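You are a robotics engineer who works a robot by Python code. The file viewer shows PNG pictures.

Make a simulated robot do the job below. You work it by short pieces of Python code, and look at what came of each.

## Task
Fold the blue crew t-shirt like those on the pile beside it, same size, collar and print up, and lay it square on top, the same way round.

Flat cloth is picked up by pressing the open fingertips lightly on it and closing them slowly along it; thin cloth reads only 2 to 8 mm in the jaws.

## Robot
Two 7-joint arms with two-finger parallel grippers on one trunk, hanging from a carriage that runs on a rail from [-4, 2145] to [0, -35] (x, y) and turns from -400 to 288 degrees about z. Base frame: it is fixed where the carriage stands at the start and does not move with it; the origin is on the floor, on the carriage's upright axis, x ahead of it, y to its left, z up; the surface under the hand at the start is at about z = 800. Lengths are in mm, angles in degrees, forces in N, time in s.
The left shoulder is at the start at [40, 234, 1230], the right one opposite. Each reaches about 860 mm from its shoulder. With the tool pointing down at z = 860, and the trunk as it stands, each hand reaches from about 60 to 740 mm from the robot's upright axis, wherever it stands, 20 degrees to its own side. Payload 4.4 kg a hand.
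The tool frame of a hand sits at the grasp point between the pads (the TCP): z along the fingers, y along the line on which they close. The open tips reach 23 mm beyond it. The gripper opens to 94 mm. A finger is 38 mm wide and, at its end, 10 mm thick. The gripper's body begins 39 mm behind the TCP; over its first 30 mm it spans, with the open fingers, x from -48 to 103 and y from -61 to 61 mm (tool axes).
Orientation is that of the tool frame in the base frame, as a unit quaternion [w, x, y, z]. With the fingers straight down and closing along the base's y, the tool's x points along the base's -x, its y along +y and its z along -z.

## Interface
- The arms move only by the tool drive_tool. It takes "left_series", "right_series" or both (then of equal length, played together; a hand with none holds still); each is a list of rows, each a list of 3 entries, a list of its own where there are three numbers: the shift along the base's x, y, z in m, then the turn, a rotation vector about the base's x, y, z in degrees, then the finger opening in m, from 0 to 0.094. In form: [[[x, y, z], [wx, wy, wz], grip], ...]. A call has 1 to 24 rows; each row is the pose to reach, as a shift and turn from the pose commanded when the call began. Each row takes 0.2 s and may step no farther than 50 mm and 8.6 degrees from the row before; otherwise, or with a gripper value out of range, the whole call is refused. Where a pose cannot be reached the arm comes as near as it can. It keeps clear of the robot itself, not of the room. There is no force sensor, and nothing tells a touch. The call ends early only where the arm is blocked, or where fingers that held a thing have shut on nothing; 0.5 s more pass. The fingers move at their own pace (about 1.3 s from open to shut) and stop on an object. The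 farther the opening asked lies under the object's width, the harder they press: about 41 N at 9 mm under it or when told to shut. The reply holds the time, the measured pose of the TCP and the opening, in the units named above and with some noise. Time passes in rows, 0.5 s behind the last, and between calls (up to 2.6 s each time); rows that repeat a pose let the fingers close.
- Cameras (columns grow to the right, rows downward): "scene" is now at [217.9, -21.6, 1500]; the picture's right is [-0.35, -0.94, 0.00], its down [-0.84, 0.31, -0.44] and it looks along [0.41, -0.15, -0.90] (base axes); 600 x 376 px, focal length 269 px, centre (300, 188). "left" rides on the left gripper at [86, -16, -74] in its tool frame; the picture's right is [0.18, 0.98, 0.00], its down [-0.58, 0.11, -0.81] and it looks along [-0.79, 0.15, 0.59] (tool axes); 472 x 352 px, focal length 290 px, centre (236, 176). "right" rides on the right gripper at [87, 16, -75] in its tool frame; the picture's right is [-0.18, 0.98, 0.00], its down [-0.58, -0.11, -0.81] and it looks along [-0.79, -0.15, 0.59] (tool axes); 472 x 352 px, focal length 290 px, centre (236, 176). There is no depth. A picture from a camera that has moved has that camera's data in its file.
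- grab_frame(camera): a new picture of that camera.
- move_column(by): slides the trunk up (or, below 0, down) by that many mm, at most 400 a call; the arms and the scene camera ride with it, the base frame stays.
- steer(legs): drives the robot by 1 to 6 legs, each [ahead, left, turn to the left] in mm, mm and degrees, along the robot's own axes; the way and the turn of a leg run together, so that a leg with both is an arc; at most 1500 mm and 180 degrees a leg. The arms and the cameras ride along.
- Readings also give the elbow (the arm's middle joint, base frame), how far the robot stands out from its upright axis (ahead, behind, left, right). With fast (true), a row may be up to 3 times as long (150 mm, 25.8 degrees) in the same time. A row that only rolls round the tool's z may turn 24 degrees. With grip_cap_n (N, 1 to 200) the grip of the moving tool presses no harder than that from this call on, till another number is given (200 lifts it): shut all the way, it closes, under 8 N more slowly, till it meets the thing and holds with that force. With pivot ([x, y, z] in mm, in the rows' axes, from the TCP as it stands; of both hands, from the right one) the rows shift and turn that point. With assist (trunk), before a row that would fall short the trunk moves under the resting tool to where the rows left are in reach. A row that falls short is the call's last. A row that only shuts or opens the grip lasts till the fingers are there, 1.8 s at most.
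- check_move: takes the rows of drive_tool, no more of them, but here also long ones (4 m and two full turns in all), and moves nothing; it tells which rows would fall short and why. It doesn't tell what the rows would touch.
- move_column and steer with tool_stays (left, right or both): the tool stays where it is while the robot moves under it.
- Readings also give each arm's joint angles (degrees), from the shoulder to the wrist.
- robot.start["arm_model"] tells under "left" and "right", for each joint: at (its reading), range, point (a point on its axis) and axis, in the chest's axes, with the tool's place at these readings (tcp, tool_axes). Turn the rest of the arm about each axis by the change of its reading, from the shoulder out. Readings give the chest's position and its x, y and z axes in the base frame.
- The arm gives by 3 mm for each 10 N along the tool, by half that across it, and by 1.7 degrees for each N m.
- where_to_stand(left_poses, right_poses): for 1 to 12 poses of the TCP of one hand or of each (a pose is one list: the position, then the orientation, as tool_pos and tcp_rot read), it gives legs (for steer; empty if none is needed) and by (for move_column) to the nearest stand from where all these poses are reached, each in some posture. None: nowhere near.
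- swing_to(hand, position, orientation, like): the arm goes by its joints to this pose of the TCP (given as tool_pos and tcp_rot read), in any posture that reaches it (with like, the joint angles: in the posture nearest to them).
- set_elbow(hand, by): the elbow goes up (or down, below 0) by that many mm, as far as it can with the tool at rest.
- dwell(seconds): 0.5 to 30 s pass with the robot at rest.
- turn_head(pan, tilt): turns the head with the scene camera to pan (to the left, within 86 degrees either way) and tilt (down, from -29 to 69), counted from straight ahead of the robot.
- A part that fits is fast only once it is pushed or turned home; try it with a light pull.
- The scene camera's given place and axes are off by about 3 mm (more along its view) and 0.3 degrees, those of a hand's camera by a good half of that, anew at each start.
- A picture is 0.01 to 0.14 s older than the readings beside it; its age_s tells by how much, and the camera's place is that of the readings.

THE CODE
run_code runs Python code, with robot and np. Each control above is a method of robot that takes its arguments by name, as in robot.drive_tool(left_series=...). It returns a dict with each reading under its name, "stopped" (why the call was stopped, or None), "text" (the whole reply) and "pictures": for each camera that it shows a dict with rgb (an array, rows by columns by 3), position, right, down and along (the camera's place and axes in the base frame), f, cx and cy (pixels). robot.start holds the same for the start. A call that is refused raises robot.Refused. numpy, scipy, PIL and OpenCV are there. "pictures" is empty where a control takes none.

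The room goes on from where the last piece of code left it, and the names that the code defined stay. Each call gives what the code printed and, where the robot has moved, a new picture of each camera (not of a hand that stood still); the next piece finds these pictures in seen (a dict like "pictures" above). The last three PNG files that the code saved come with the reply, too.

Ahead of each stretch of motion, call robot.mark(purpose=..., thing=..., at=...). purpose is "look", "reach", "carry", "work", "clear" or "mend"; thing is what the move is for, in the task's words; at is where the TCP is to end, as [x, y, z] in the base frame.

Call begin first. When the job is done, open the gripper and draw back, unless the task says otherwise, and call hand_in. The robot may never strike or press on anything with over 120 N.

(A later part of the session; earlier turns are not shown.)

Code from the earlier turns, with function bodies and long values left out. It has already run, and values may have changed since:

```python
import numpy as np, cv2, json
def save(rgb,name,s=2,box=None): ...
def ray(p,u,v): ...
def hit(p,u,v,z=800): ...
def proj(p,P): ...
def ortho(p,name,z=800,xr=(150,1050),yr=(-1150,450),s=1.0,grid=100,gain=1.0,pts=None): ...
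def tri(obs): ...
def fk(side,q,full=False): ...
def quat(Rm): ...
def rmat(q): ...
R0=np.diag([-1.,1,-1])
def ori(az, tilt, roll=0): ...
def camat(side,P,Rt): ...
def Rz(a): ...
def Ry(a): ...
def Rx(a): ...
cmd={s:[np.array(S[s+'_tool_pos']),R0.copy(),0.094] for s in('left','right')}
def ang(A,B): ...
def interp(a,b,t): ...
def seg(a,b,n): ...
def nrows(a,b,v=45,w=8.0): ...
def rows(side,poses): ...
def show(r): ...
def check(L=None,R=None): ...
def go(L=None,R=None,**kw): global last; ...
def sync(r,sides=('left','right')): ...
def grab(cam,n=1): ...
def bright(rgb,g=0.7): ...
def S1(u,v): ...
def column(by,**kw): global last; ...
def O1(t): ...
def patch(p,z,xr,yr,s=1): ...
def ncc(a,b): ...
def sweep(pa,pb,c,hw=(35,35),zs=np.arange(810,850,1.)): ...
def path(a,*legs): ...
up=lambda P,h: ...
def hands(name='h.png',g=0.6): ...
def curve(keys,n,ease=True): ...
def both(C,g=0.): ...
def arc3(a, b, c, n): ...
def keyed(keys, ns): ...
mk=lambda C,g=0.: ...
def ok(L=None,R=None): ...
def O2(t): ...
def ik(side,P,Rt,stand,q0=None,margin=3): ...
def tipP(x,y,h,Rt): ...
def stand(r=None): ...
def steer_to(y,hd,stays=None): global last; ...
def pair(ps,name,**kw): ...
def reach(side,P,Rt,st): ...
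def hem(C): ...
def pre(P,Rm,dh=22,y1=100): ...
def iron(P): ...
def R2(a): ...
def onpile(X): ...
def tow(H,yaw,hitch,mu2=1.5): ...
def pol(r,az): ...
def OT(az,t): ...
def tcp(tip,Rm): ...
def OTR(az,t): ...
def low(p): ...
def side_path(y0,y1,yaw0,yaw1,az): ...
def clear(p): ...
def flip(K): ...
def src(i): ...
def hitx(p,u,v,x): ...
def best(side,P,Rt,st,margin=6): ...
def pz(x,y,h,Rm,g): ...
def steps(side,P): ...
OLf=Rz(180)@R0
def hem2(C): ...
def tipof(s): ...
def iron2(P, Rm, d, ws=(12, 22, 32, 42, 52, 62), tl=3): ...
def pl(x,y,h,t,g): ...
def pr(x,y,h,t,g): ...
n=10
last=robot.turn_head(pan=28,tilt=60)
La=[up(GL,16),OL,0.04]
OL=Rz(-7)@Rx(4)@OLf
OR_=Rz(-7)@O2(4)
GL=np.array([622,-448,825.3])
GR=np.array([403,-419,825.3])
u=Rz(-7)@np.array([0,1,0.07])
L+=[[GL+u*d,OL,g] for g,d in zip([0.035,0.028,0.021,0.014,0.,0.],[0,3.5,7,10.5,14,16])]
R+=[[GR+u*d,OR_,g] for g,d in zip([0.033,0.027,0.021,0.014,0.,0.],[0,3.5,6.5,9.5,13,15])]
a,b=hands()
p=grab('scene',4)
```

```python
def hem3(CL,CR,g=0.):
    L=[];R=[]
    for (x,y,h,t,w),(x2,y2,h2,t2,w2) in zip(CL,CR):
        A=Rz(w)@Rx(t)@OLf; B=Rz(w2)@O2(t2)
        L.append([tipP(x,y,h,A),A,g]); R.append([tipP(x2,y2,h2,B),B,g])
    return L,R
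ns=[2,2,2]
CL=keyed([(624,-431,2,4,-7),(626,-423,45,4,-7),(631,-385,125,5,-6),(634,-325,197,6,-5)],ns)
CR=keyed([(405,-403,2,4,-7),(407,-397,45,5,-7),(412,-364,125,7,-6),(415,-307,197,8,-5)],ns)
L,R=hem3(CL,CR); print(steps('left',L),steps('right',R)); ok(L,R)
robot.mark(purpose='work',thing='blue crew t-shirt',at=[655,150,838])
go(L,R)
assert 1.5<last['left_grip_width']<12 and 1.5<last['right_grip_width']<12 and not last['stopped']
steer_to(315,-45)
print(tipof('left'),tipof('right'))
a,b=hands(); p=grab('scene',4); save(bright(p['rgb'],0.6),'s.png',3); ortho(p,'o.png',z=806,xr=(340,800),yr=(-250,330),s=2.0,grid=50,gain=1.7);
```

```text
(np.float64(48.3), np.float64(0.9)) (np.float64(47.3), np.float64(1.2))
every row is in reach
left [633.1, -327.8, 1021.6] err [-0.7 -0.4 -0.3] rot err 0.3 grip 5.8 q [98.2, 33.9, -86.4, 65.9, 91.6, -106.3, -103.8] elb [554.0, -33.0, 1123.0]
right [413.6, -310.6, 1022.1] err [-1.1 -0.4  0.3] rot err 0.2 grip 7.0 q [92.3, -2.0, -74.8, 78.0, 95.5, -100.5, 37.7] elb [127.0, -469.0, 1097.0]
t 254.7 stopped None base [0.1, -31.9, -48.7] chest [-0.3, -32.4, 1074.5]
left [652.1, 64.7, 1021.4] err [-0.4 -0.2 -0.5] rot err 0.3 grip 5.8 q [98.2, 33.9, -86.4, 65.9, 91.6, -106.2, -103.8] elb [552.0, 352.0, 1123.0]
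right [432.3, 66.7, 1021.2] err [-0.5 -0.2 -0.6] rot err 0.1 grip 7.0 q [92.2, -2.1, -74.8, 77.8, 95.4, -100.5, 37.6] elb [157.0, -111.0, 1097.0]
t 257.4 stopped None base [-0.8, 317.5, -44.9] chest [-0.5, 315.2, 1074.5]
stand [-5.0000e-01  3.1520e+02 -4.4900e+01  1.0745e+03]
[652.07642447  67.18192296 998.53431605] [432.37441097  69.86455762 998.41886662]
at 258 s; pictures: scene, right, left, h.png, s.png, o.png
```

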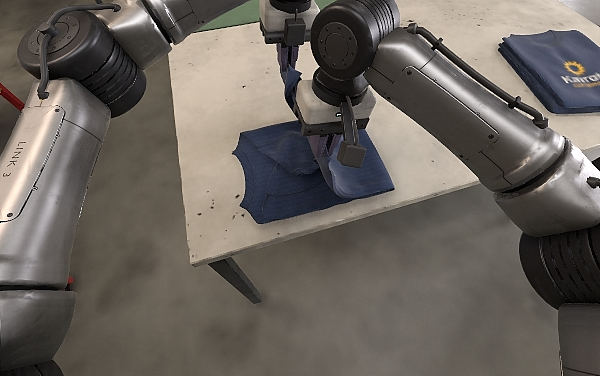

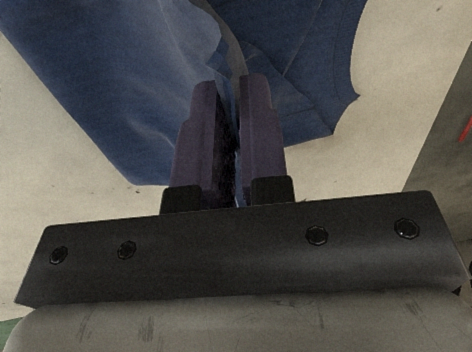

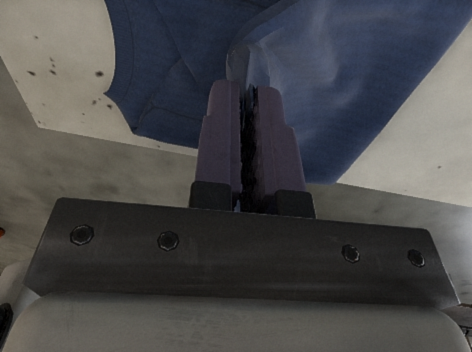

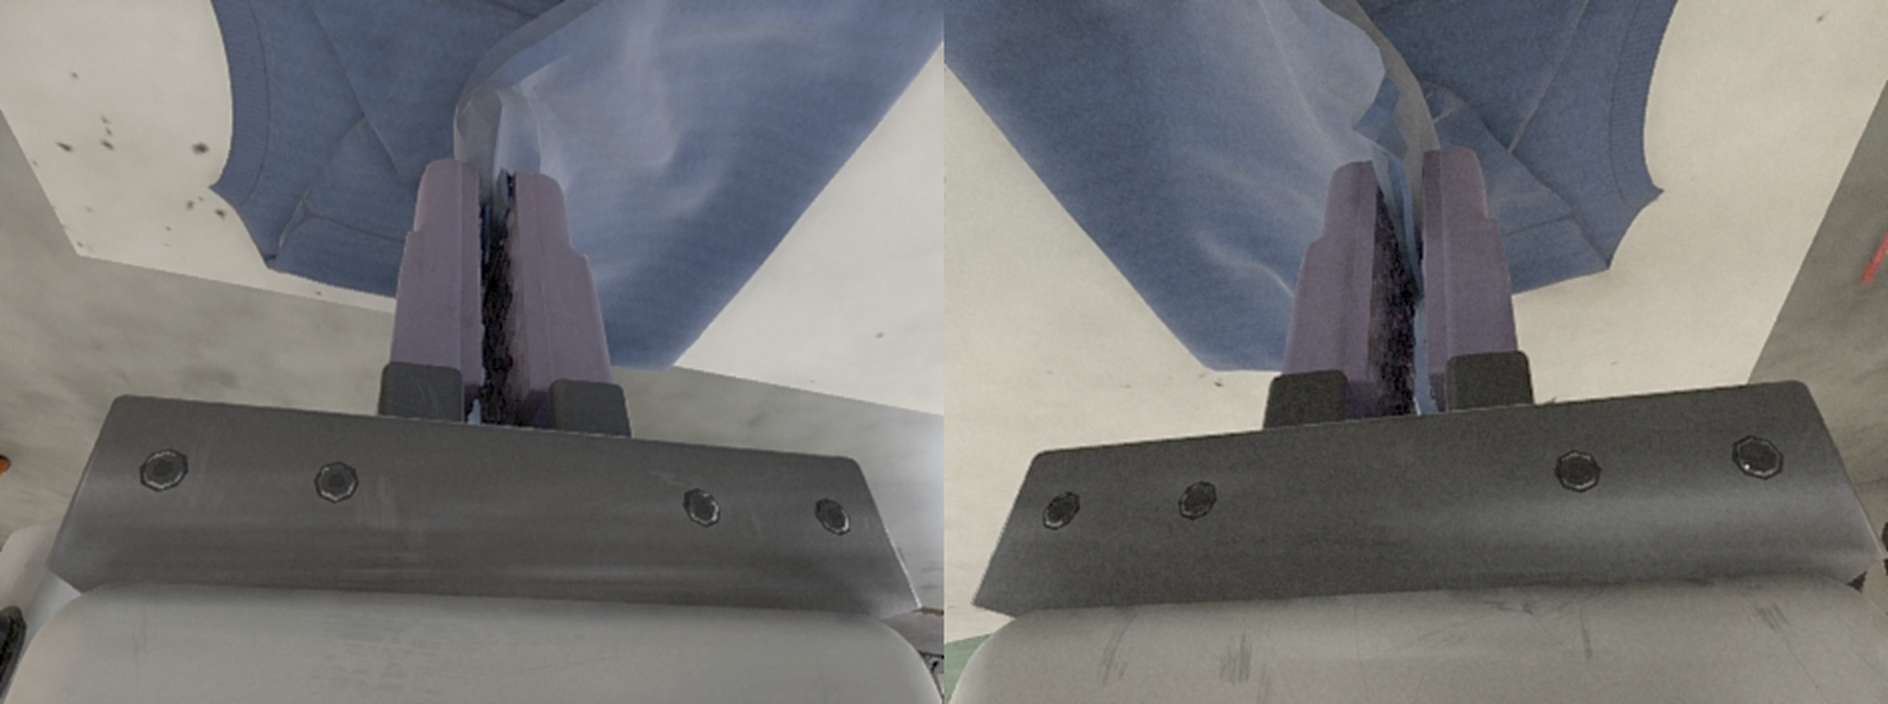

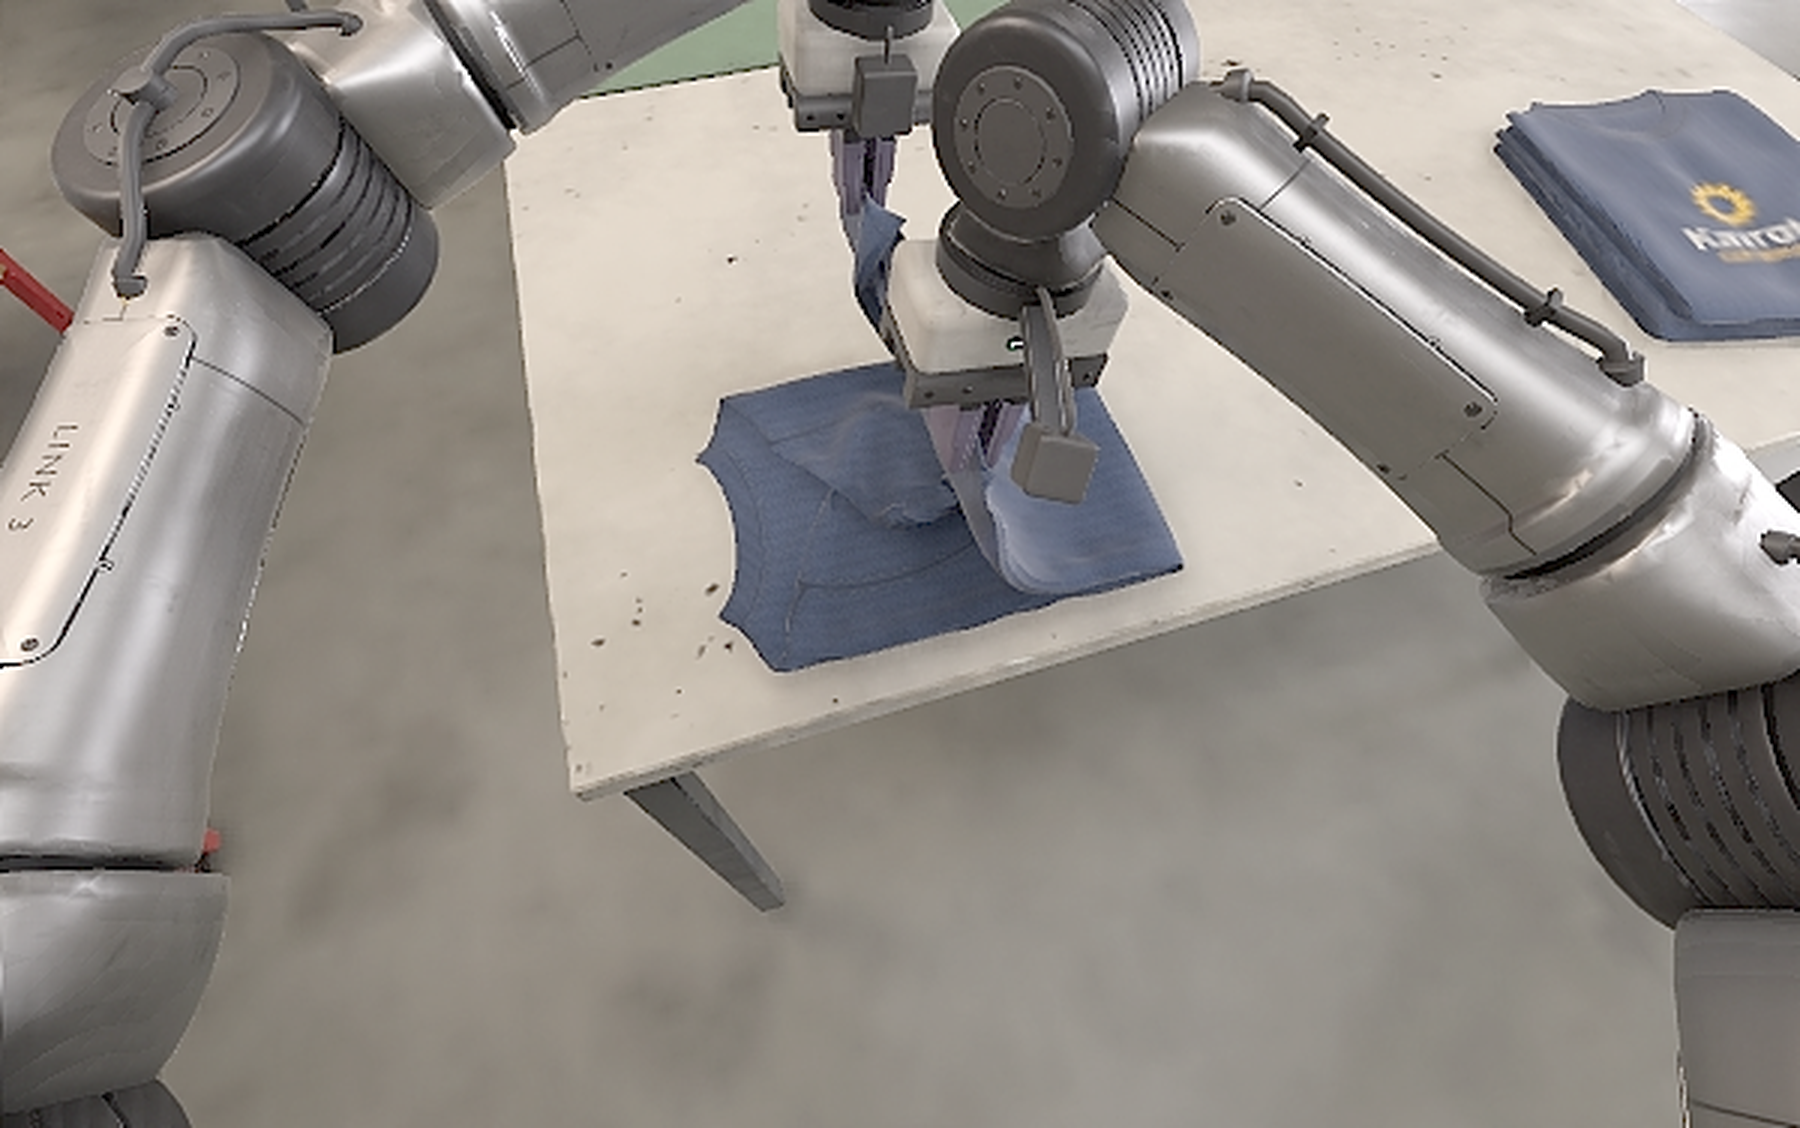

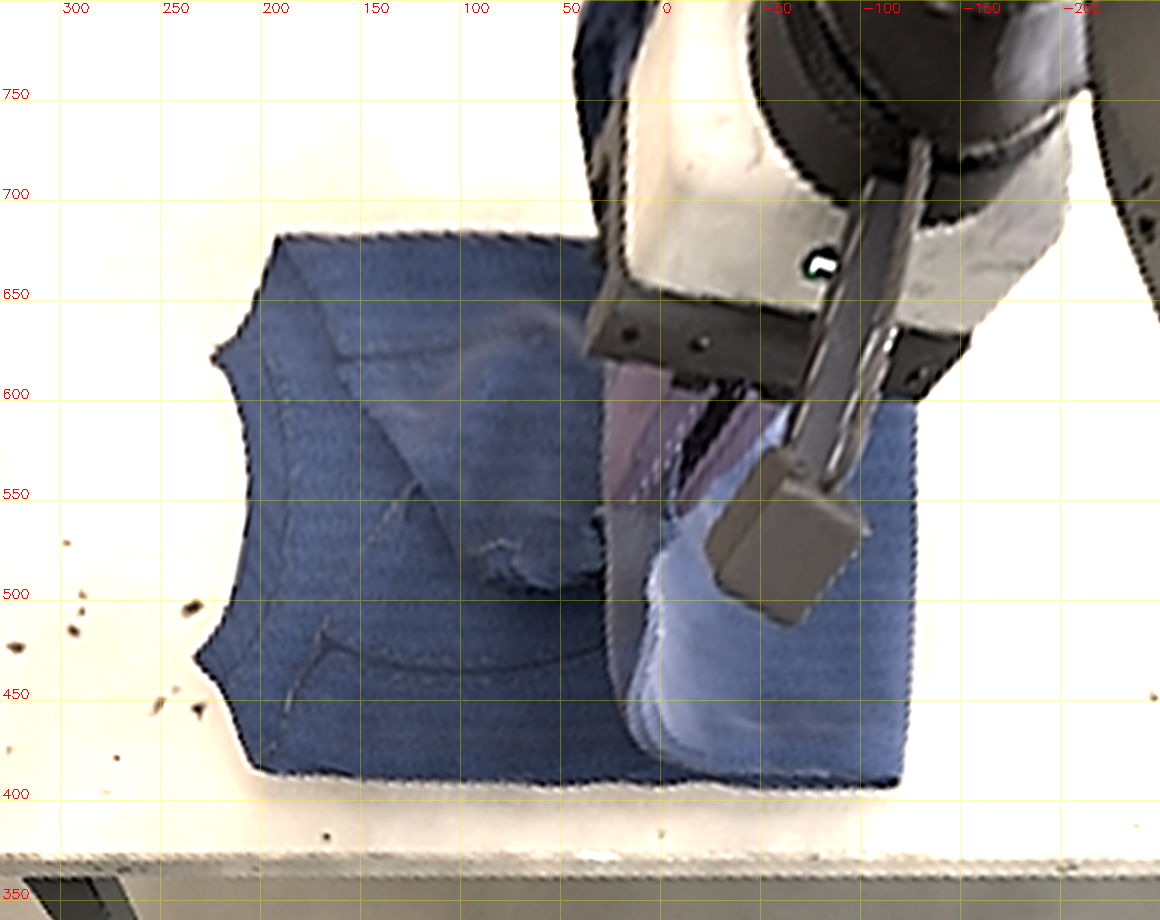

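```python
ns=[2,2,2]
CL=keyed([(652,67,196.5,6,-1),(655,106,135,-1,-1.3),(658,138,62,-8,-1.7),(660,152,13,-12,-2)],ns)
CR=keyed([(432.4,70,196.5,8,-1),(436,110,135,0,-1.3),(439,143,62,-8,-1.7),(441,158,13,-12,-2)],ns)
L,R=hem3(CL,CR); print(steps('left',L),steps('right',R)); ok(L,R)
go(L,R)
a,b=hands(); p=grab('scene',4); save(bright(p['rgb'],0.6),'s.png',3); pair([p,a,b],'o.png',z=808,xr=(380,720),yr=(-160,270),s=1.5,grid=20,gain=1.9)
```

```text
(np.float64(42.4), np.float64(3.7)) (np.float64(42.7), np.float64(4.3))
every row is in reach
left [659.9, 156.3, 838.6] err [-0.3 -0.5  1.1] rot err 0.2 grip 5.8 q [77.8, 56.5, -84.7, 89.6, 86.5, -73.3, -104.8] elb [563.0, 501.0, 1028.0]
right [441.7, 163.0, 839.0] err [0.5 0.2 1.5] rot err 0.3 grip 6.9 q [83.1, -16.9, -95.7, 76.1, 76.9, -94.2, 50.3] elb [205.0, -26.0, 1030.0]
t 259.3 stopped None base [-0.8, 317.8, -44.9] chest [-0.3, 315.2, 1074.5]
at 259 s; pictures: scene, right, left, h.png, s.png, o.png
```

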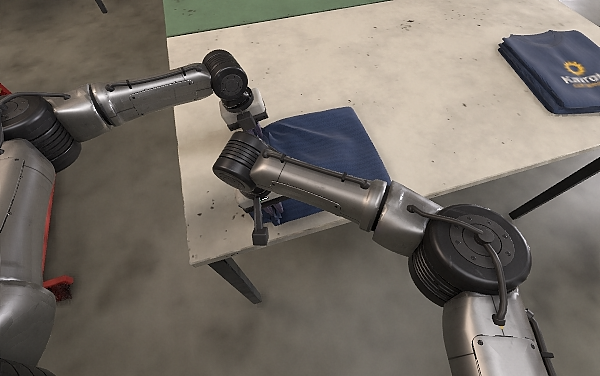

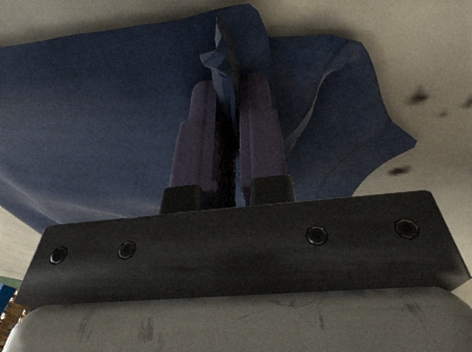

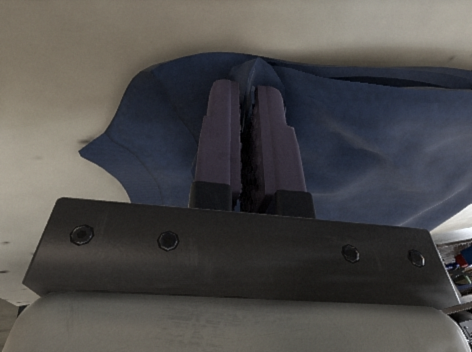

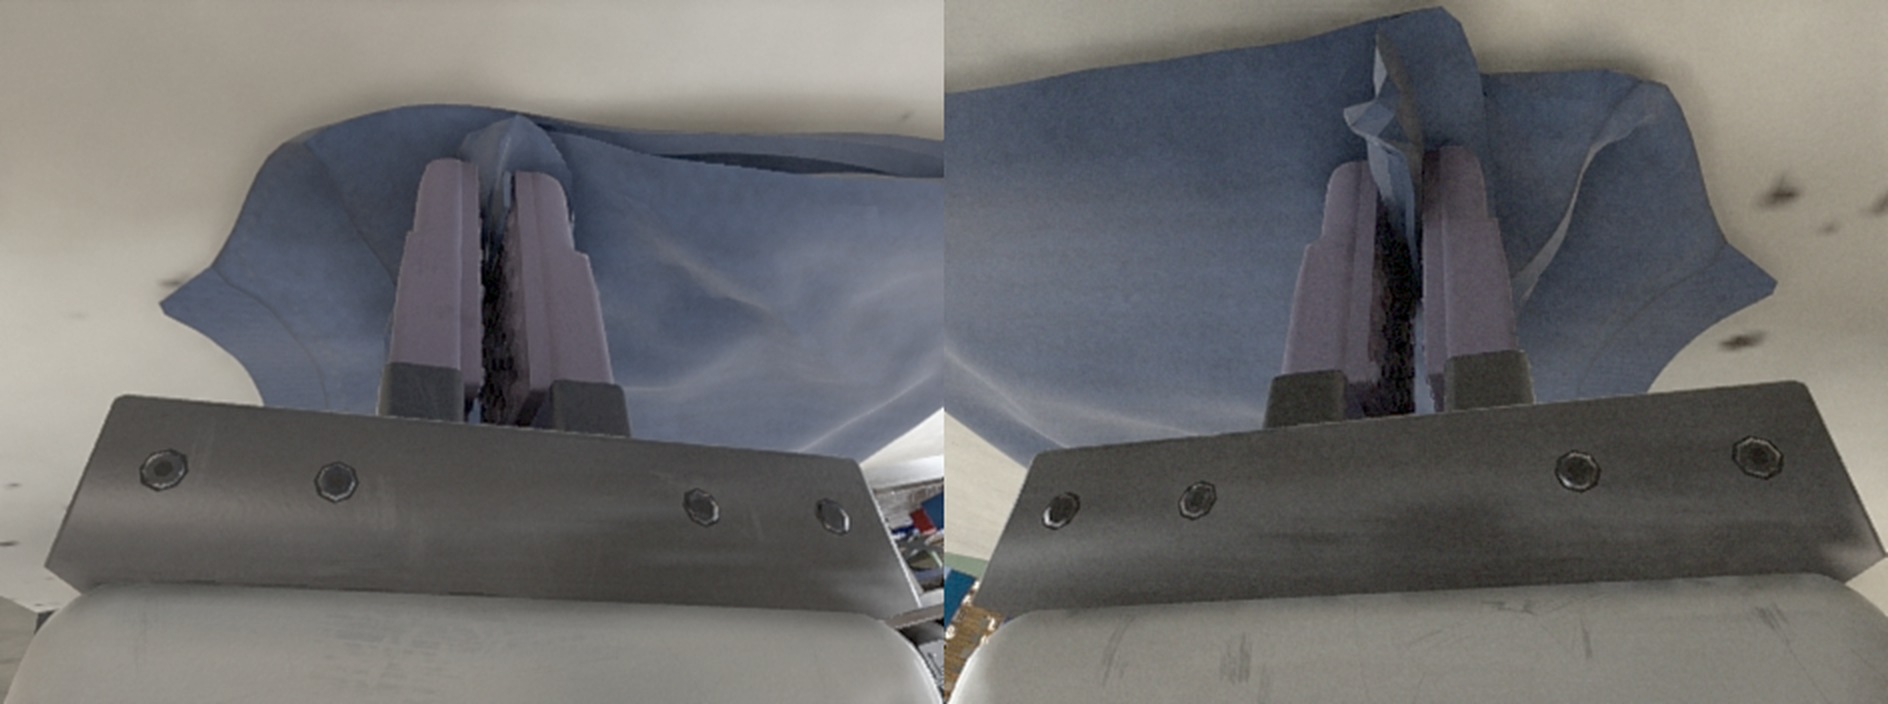

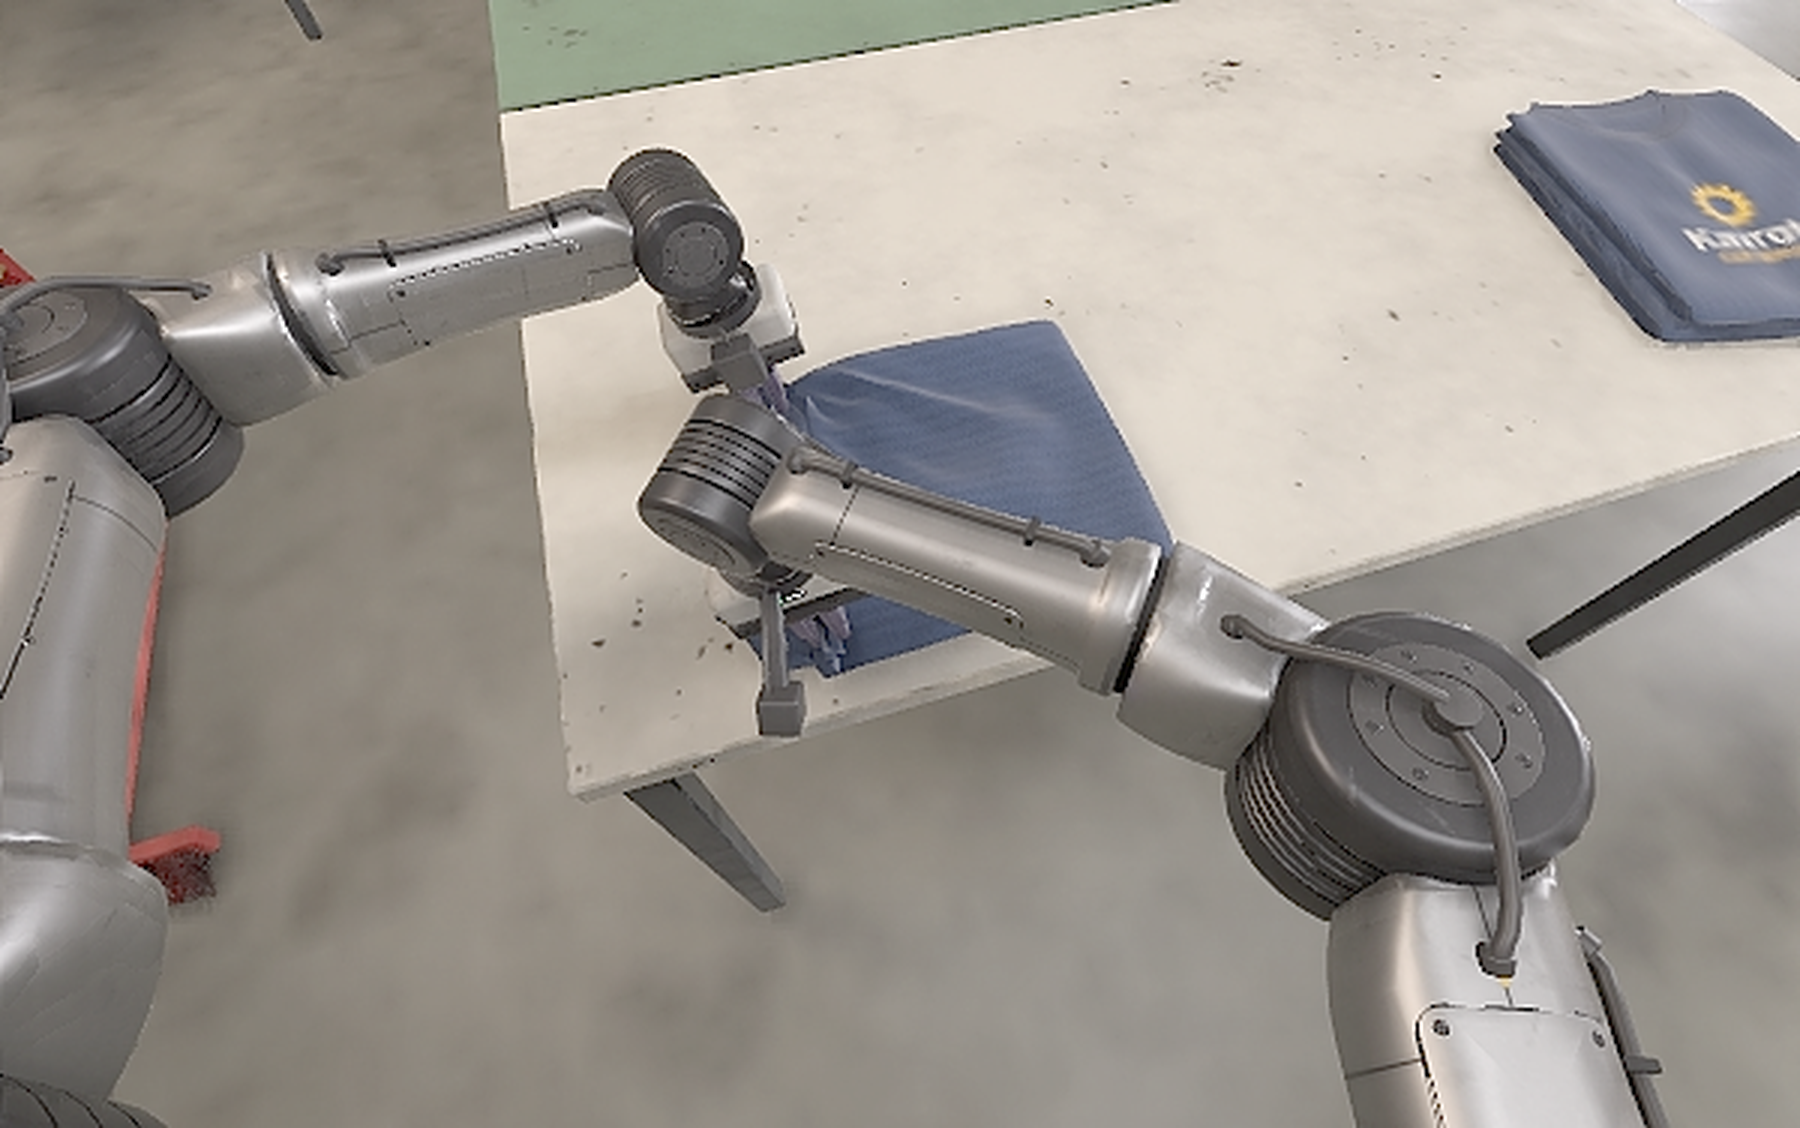

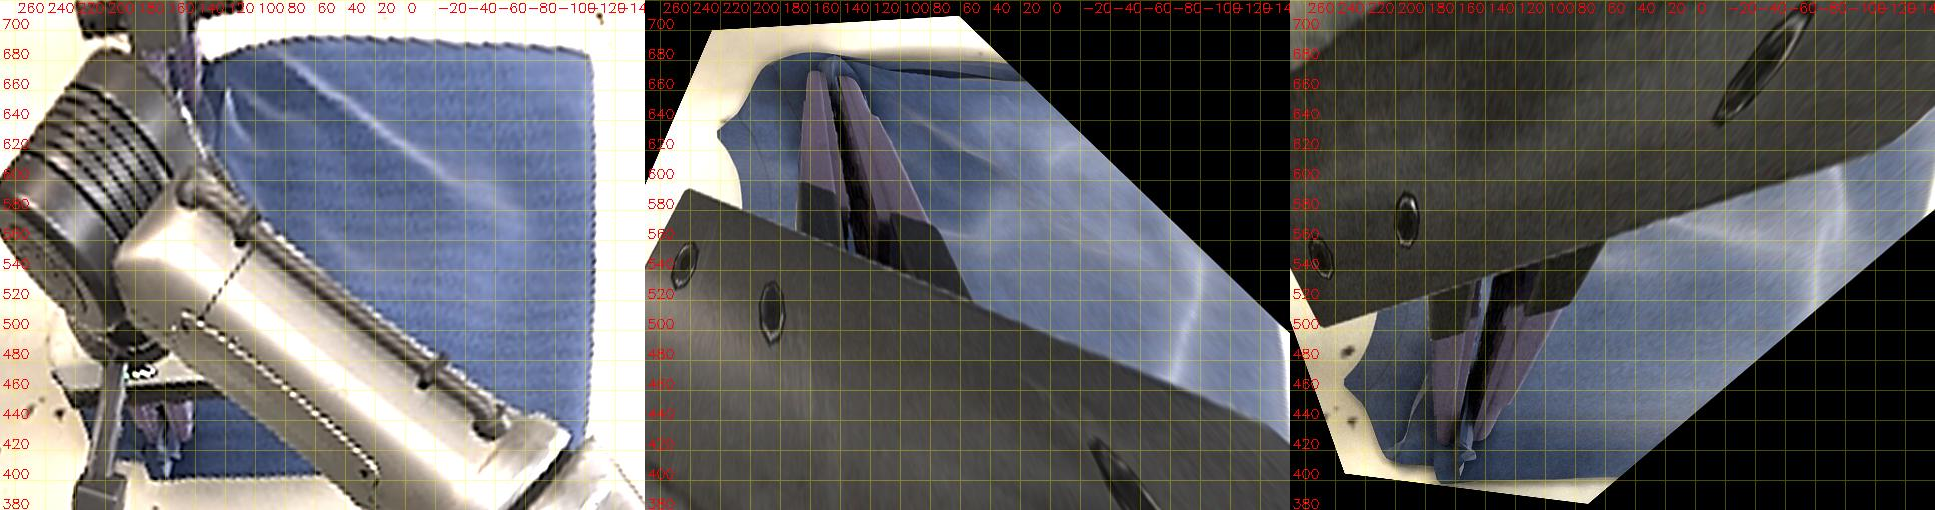

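```python
def hp(side,x,y,h,t,g,w=-2):
    A=Rz(w)@Rx(t)@(OLf if side=='left' else R0); return [tipP(x,y,h,A),A,g]
L=[hp('left',660,154,15,-12,0.),hp('left',660,157,14,-12,0.),hp('left',660,158,13,-11,0.)]
R=[hp('right',440,166,17,-12,0.),hp('right',439,176,16,-12,0.),hp('right',438,180,13,-11,0.)]
for g,d,h,t in[(0.016,6,12,-10),(0.030,17,11,-8),(0.044,30,11,-6),(0.056,42,12,-5),(0.056,40,22,-6),(0.056,34,30,-6)]:
    L.append(hp('left',660,158+d,h,t,g)); R.append(hp('right',437,178+d*0.85,h,t,g))
print(steps('left',L),steps('right',R)); ok(L,R)
robot.mark(purpose='work',thing='blue crew t-shirt',at=[436,205,828])
go(L,R)
a,b=hands(); p=grab('scene',4); pair([a,b],'o.png',z=806,xr=(380,720),yr=(100,270),s=4,grid=20,gain=2.2)
```

```text
(np.float64(12.2), np.float64(2.0)) (np.float64(10.3), np.float64(2.0))
every row is in reach
left [659.8, 193.7, 855.2] err [-0.3 -0.7  0.3] rot err 0.2 grip 55.7 q [79.7, 60.0, -84.8, 92.8, 86.4, -80.6, -104.6] elb [561.0, 522.0, 1039.0]
right [437.2, 208.6, 854.8] err [ 0.1 -0.7 -0.1] rot err 0.1 grip 55.7 q [81.8, -19.5, -91.7, 76.7, 78.7, -94.2, 53.4] elb [211.0, -9.0, 1024.0]
t 261.7 stopped None base [-0.8, 317.7, -44.9] chest [-0.6, 314.9, 1074.4]
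at 262 s; pictures: scene, right, left, h.png, o.png
```

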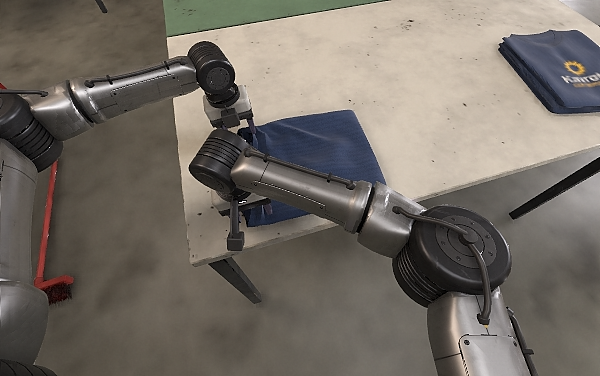

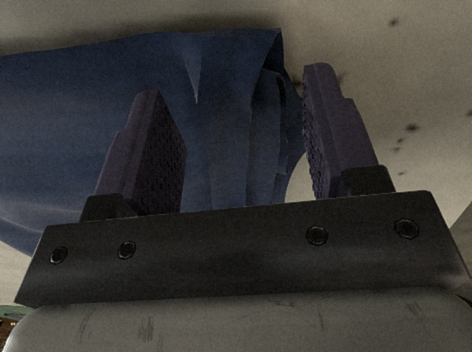

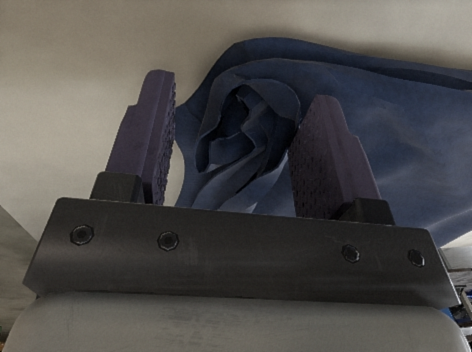

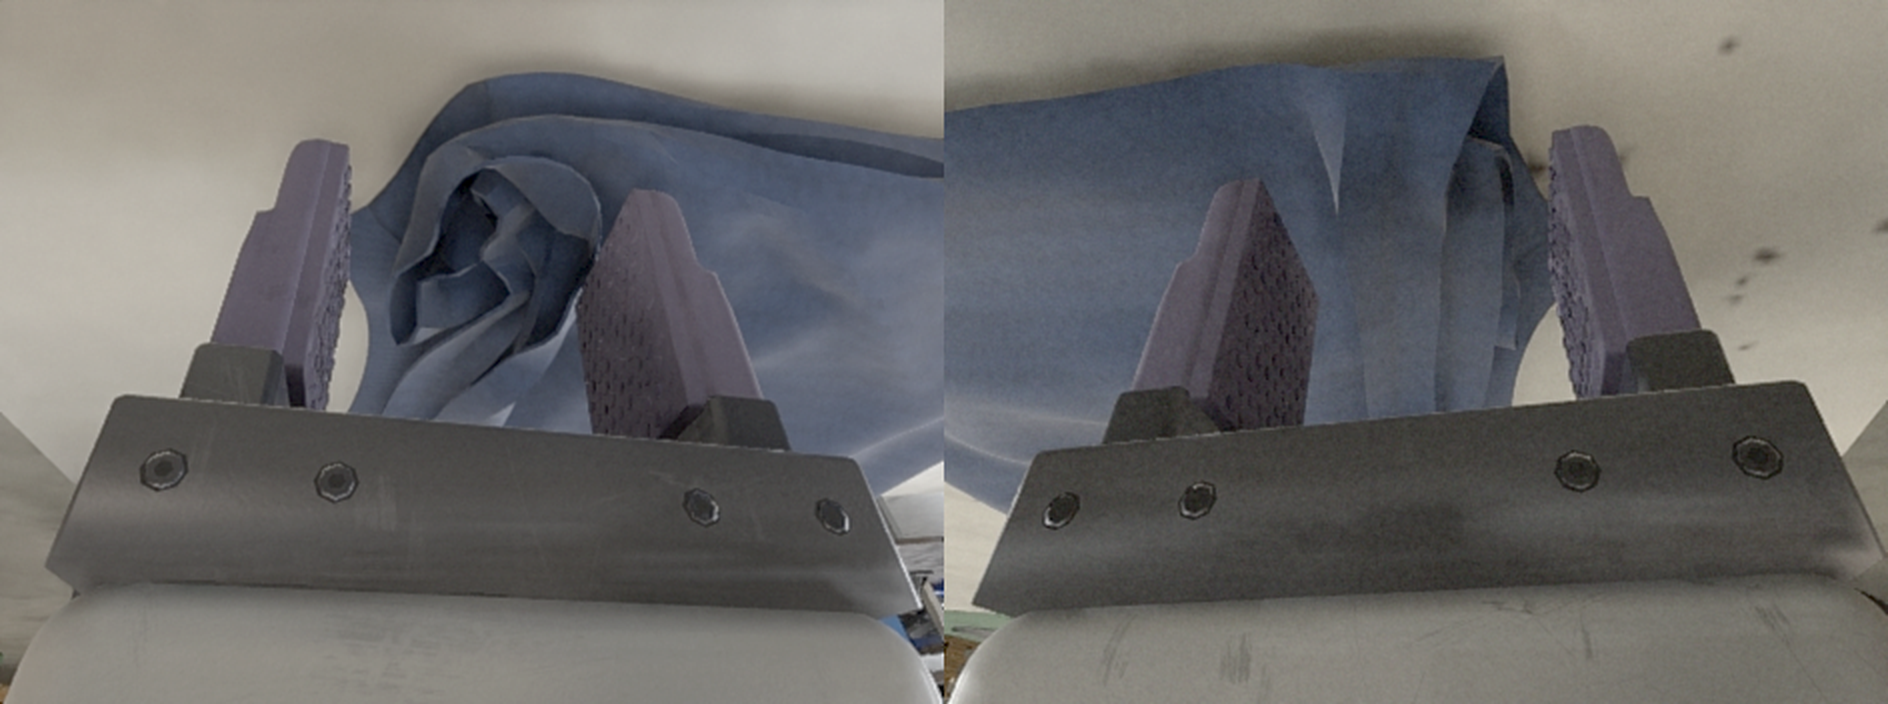

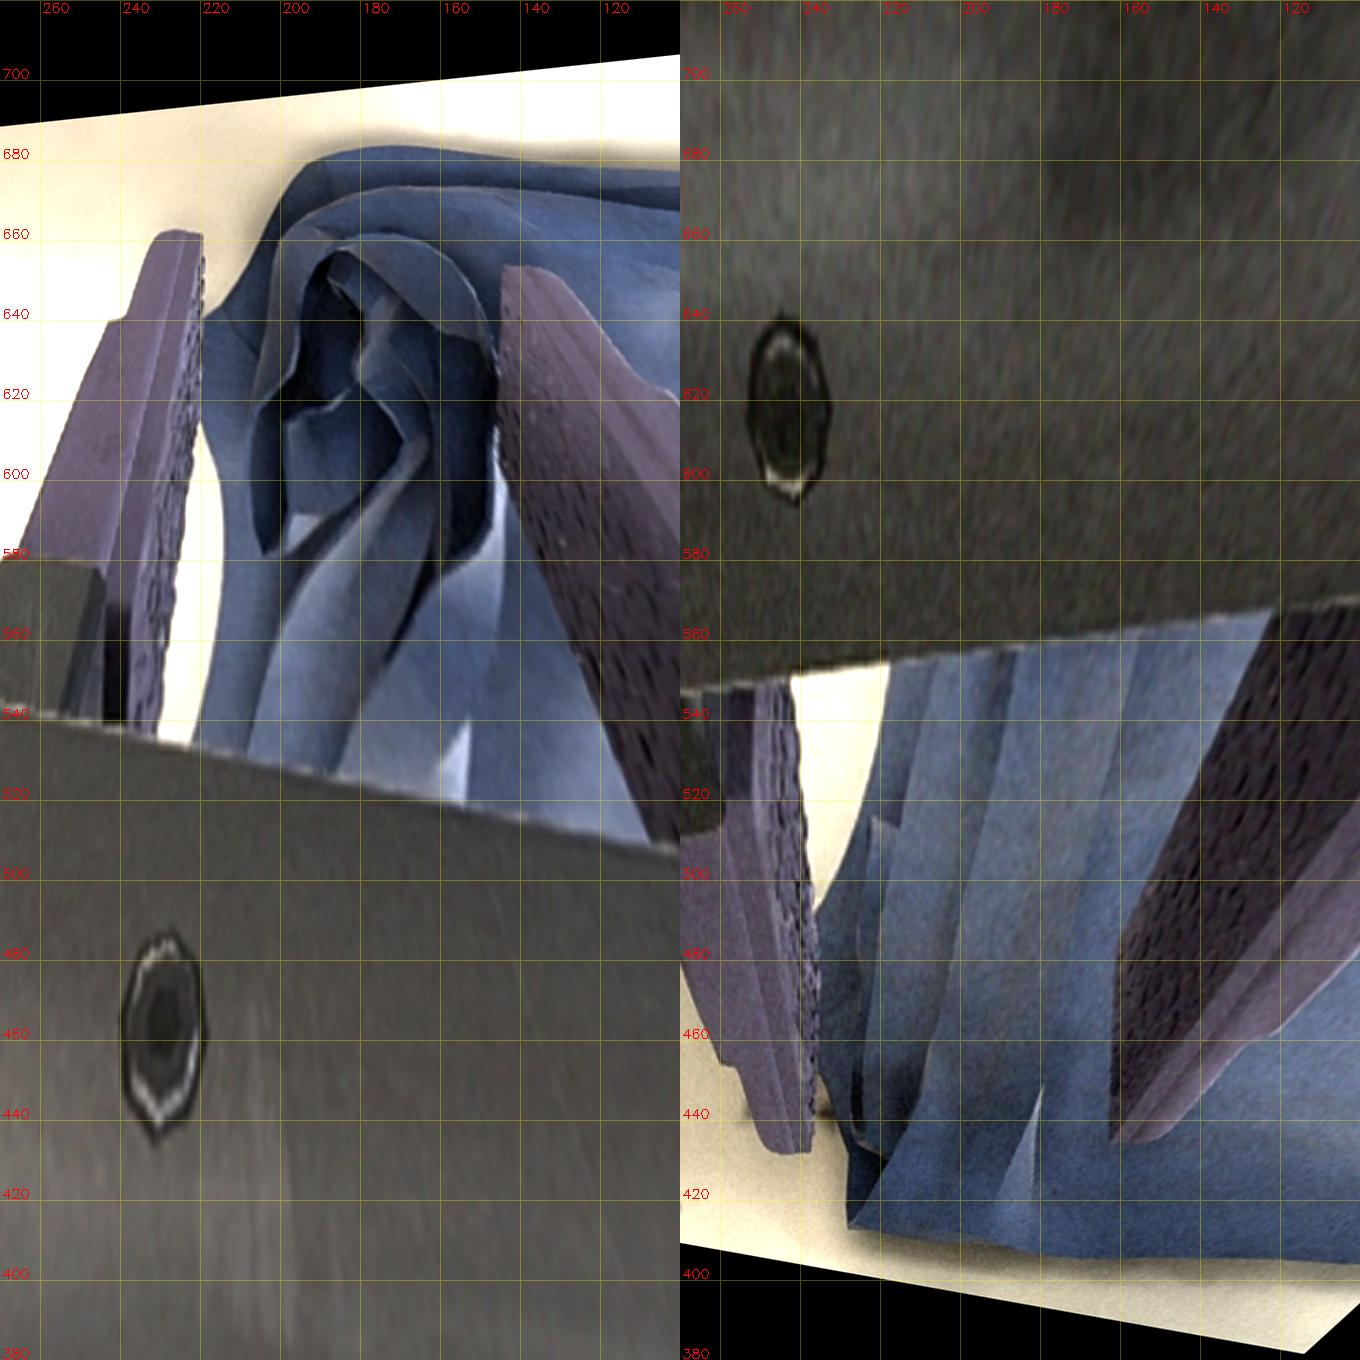

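```python
A=Rz(-2)@Rx(3)@OLf; PL=np.array([660,141,833.])
L=[[np.array([660,186,872.]),Rz(-2)@Rx(-3)@OLf,0.04],[np.array([660,160,876.]),Rz(-2)@OLf,0.],[np.array([660,143,868.]),A,0.],[up(PL,14),A,0.],[up(PL,4),A,0.],[PL,A,0.]]
L+=iron2(PL,A,[0,1,0],ws=(12,24,36,48,60,72),tl=2.5)
E=L[-1][0]
L+=[[E+[0,0,-1.5],Rz(-2)@Rx(-1)@OLf,0.072],[E+[0,4,14],Rz(-2)@Rx(-3)@OLf,0.072],[np.array([660,200,856.]),Rz(-2)@Rx(-6)@OLf,0.056]]
print(steps('left',L)); ok(L)
robot.mark(purpose='work',thing='blue crew t-shirt',at=[660,177,834])
go(L)
a,b=hands(); p=grab('scene',4); pair([a,b],'o.png',z=806,xr=(380,720),yr=(100,270),s=4,grid=20,gain=2.2)
```

```text
(np.float64(26.3), np.float64(4.0))
every row is in reach
left [659.9, 199.0, 856.7] err [-0.1 -1.   0.7] rot err 0.2 grip 55.7 q [79.4, 60.8, -84.3, 93.5, 86.3, -80.9, -104.8] elb [560.0, 527.0, 1039.0]
right [437.2, 208.3, 855.4] err [ 0.1 -1.   0.5] rot err 0.1 grip 55.7 q [81.8, -19.5, -91.7, 76.8, 78.7, -94.2, 53.5] elb [211.0, -9.0, 1025.0]
t 265.9 stopped None base [-0.8, 317.7, -45.0] chest [-0.4, 314.4, 1074.7]
at 266 s; pictures: scene, left, h.png, o.png
```

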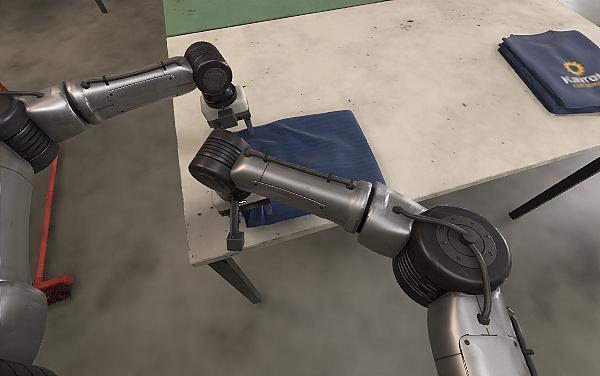

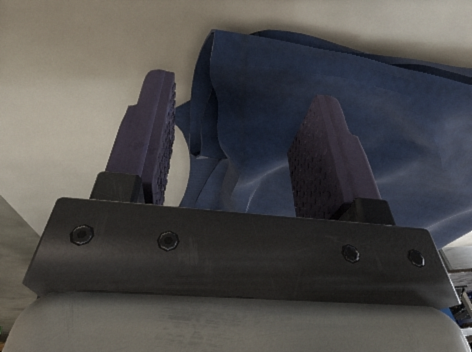

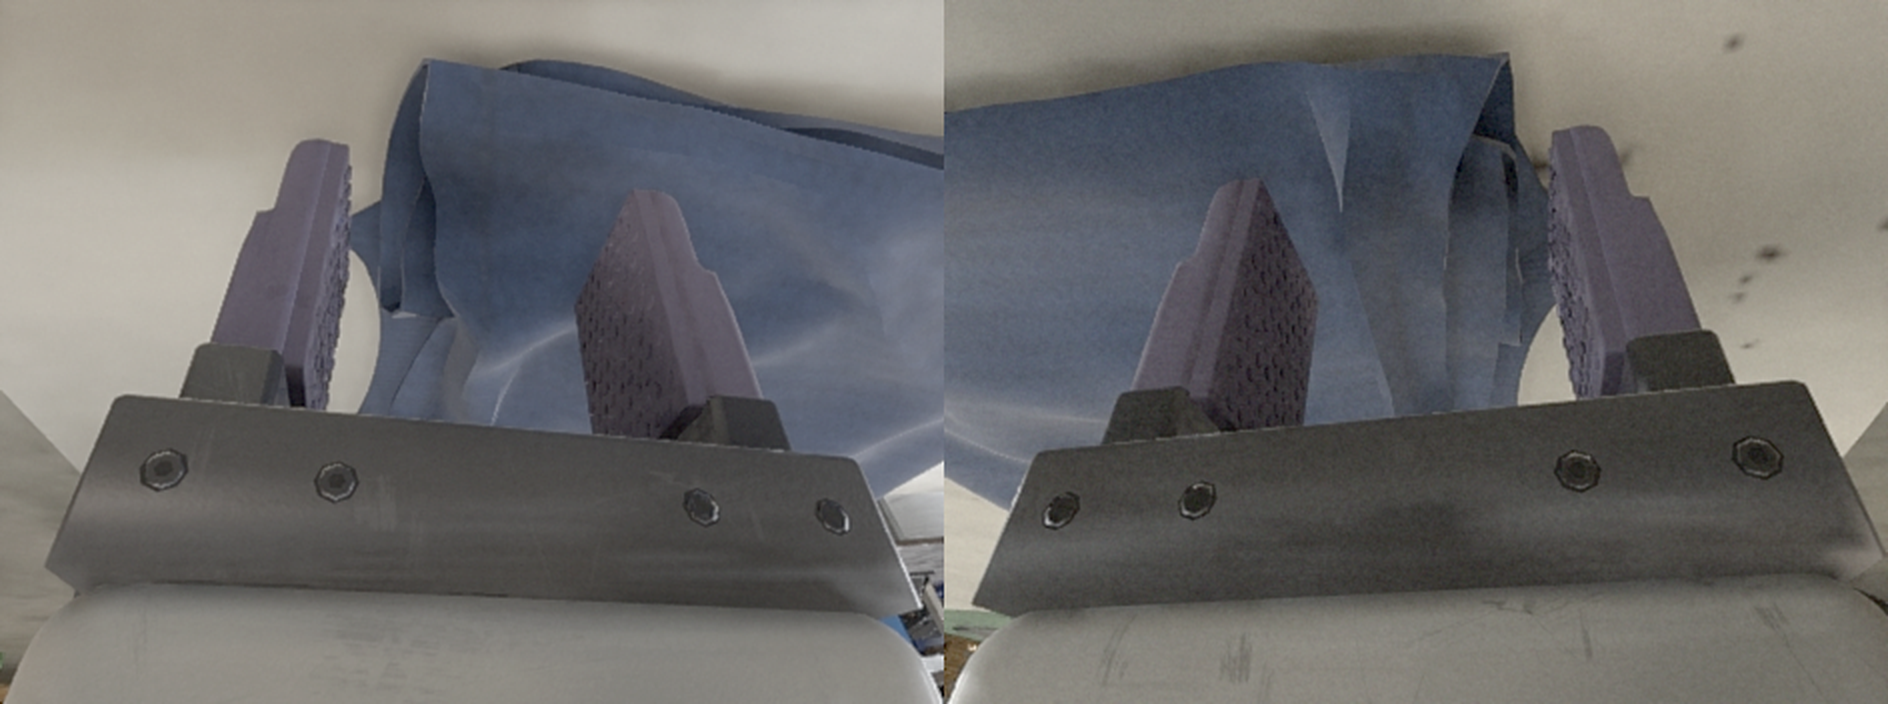

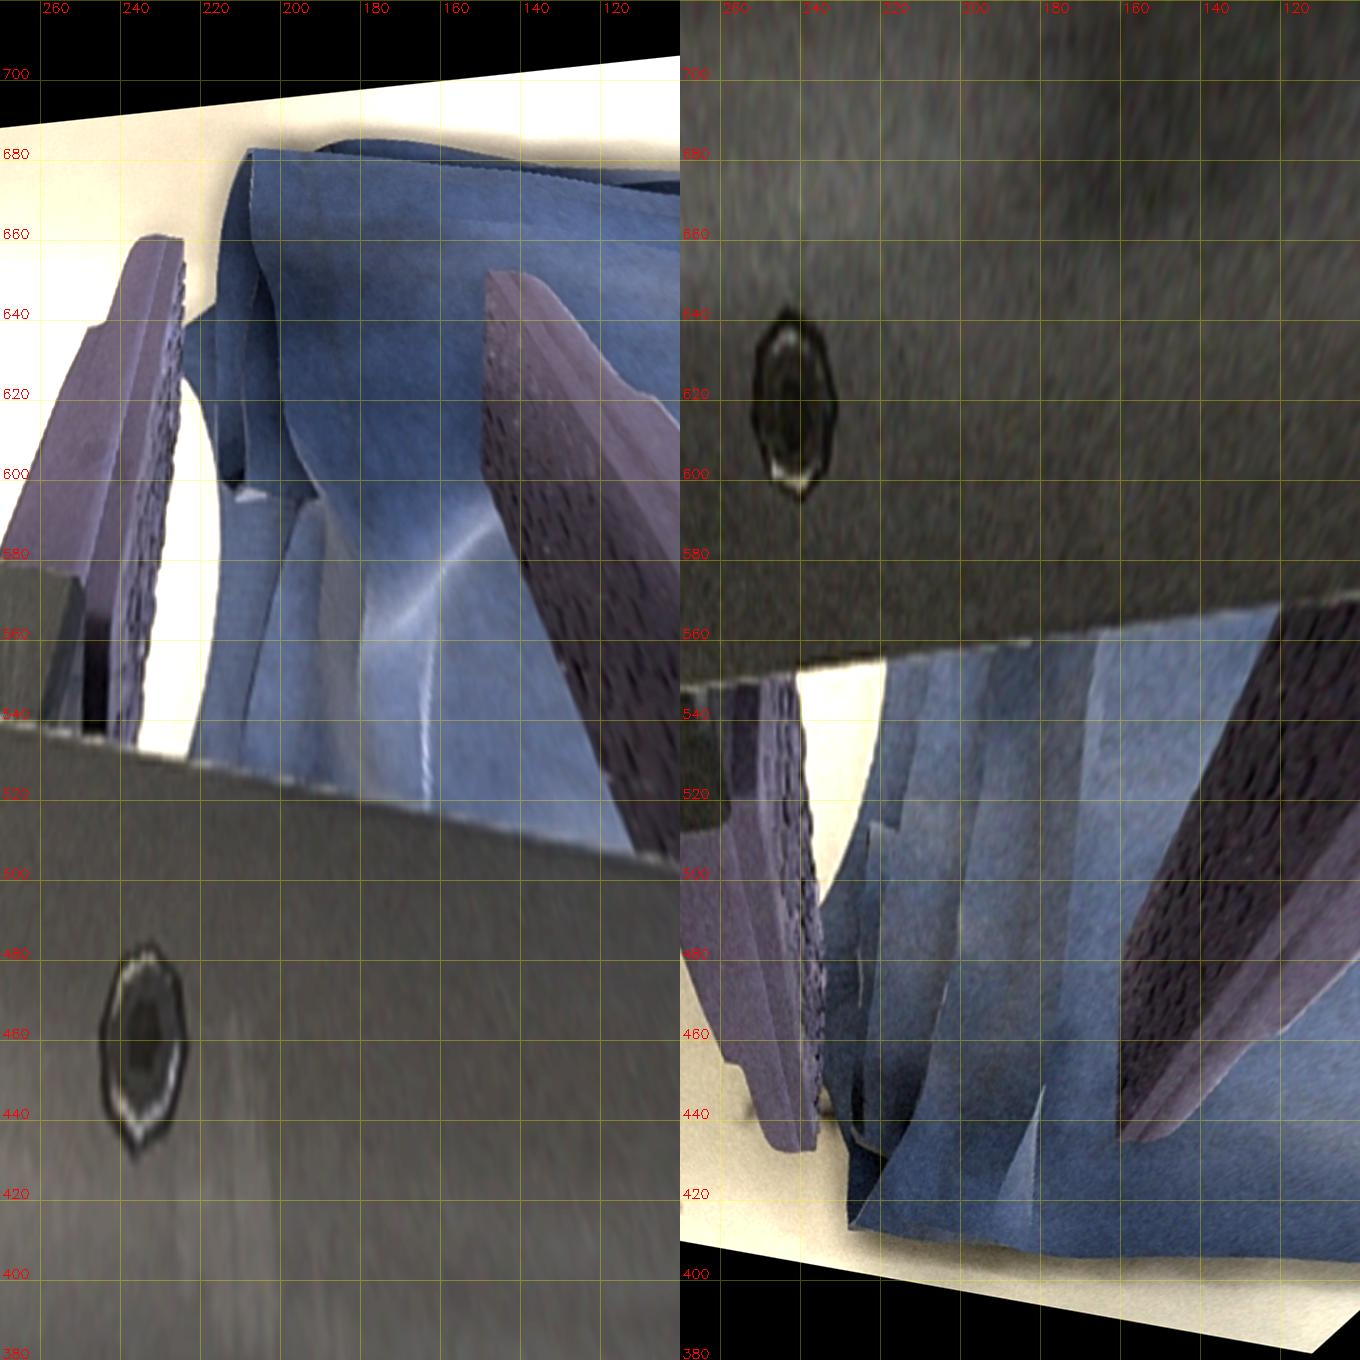

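```python
def edge(side,x,yin,w,t,g,dz=0.,wz=-2):
    A=Rz(wz)@Rx(t)@(OLf if side=='left' else R0); yh=Rz(wz)@Rx(t)@np.array([0,1.,0])
    I=np.array([x,yin-5,808.6+dz]); return [I+(w/2+5)*yh-23*A[:,2],A,g]
def seq(side,x,yin):
    out=[edge(side,x,yin,60,-6.3,0.060,dz) for dz in(16,7,2,0)]
    for w,t,g in[(56,-6.7,0.051),(47,-7.7,0.042),(38,-9.1,0.033),(29,-10.8,0.025),(21,-12,0.017),(14,-12.5,0.),(11,-12.5,0.)]:
        out.append(edge(side,x,yin,w,t,g))
    return out
L=seq('left',656,164); R=seq('right',436,180)
print(np.round(L[3][0],1),np.round(R[3][0],1),np.round(L[-1][0],1),np.round(R[-1][0],1)); print(steps('left',L),steps('right',R)); ok(L,R)
robot.mark(purpose='reach',thing='blue crew t-shirt',at=[float(v) for v in R[-1][0]])
go(L,R); a,b=hands()
```

```text
[657.3 196.3 827.6] [437.3 212.3 827.6] [656.5 174.2 828.8] [436.5 190.2 828.8]
(np.float64(13.2), np.float64(1.7)) (np.float64(11.6), np.float64(1.7))
every row is in reach
left [657.7, 175.1, 830.8] err [1.2 0.9 2. ] rot err 0.0 grip 8.5 q [77.2, 59.4, -85.5, 92.3, 86.4, -71.6, -104.7] elb [560.0, 519.0, 1028.0]
right [437.2, 191.2, 831.2] err [0.7 1.  2.4] rot err 0.4 grip 8.3 q [82.4, -19.6, -96.7, 76.3, 76.3, -94.2, 53.9] elb [211.0, -9.0, 1025.0]
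t 268.4 stopped None base [-0.8, 317.8, -44.9] chest [0.2, 315.4, 1073.6]
at 268 s; pictures: scene, right, left, h.png
```

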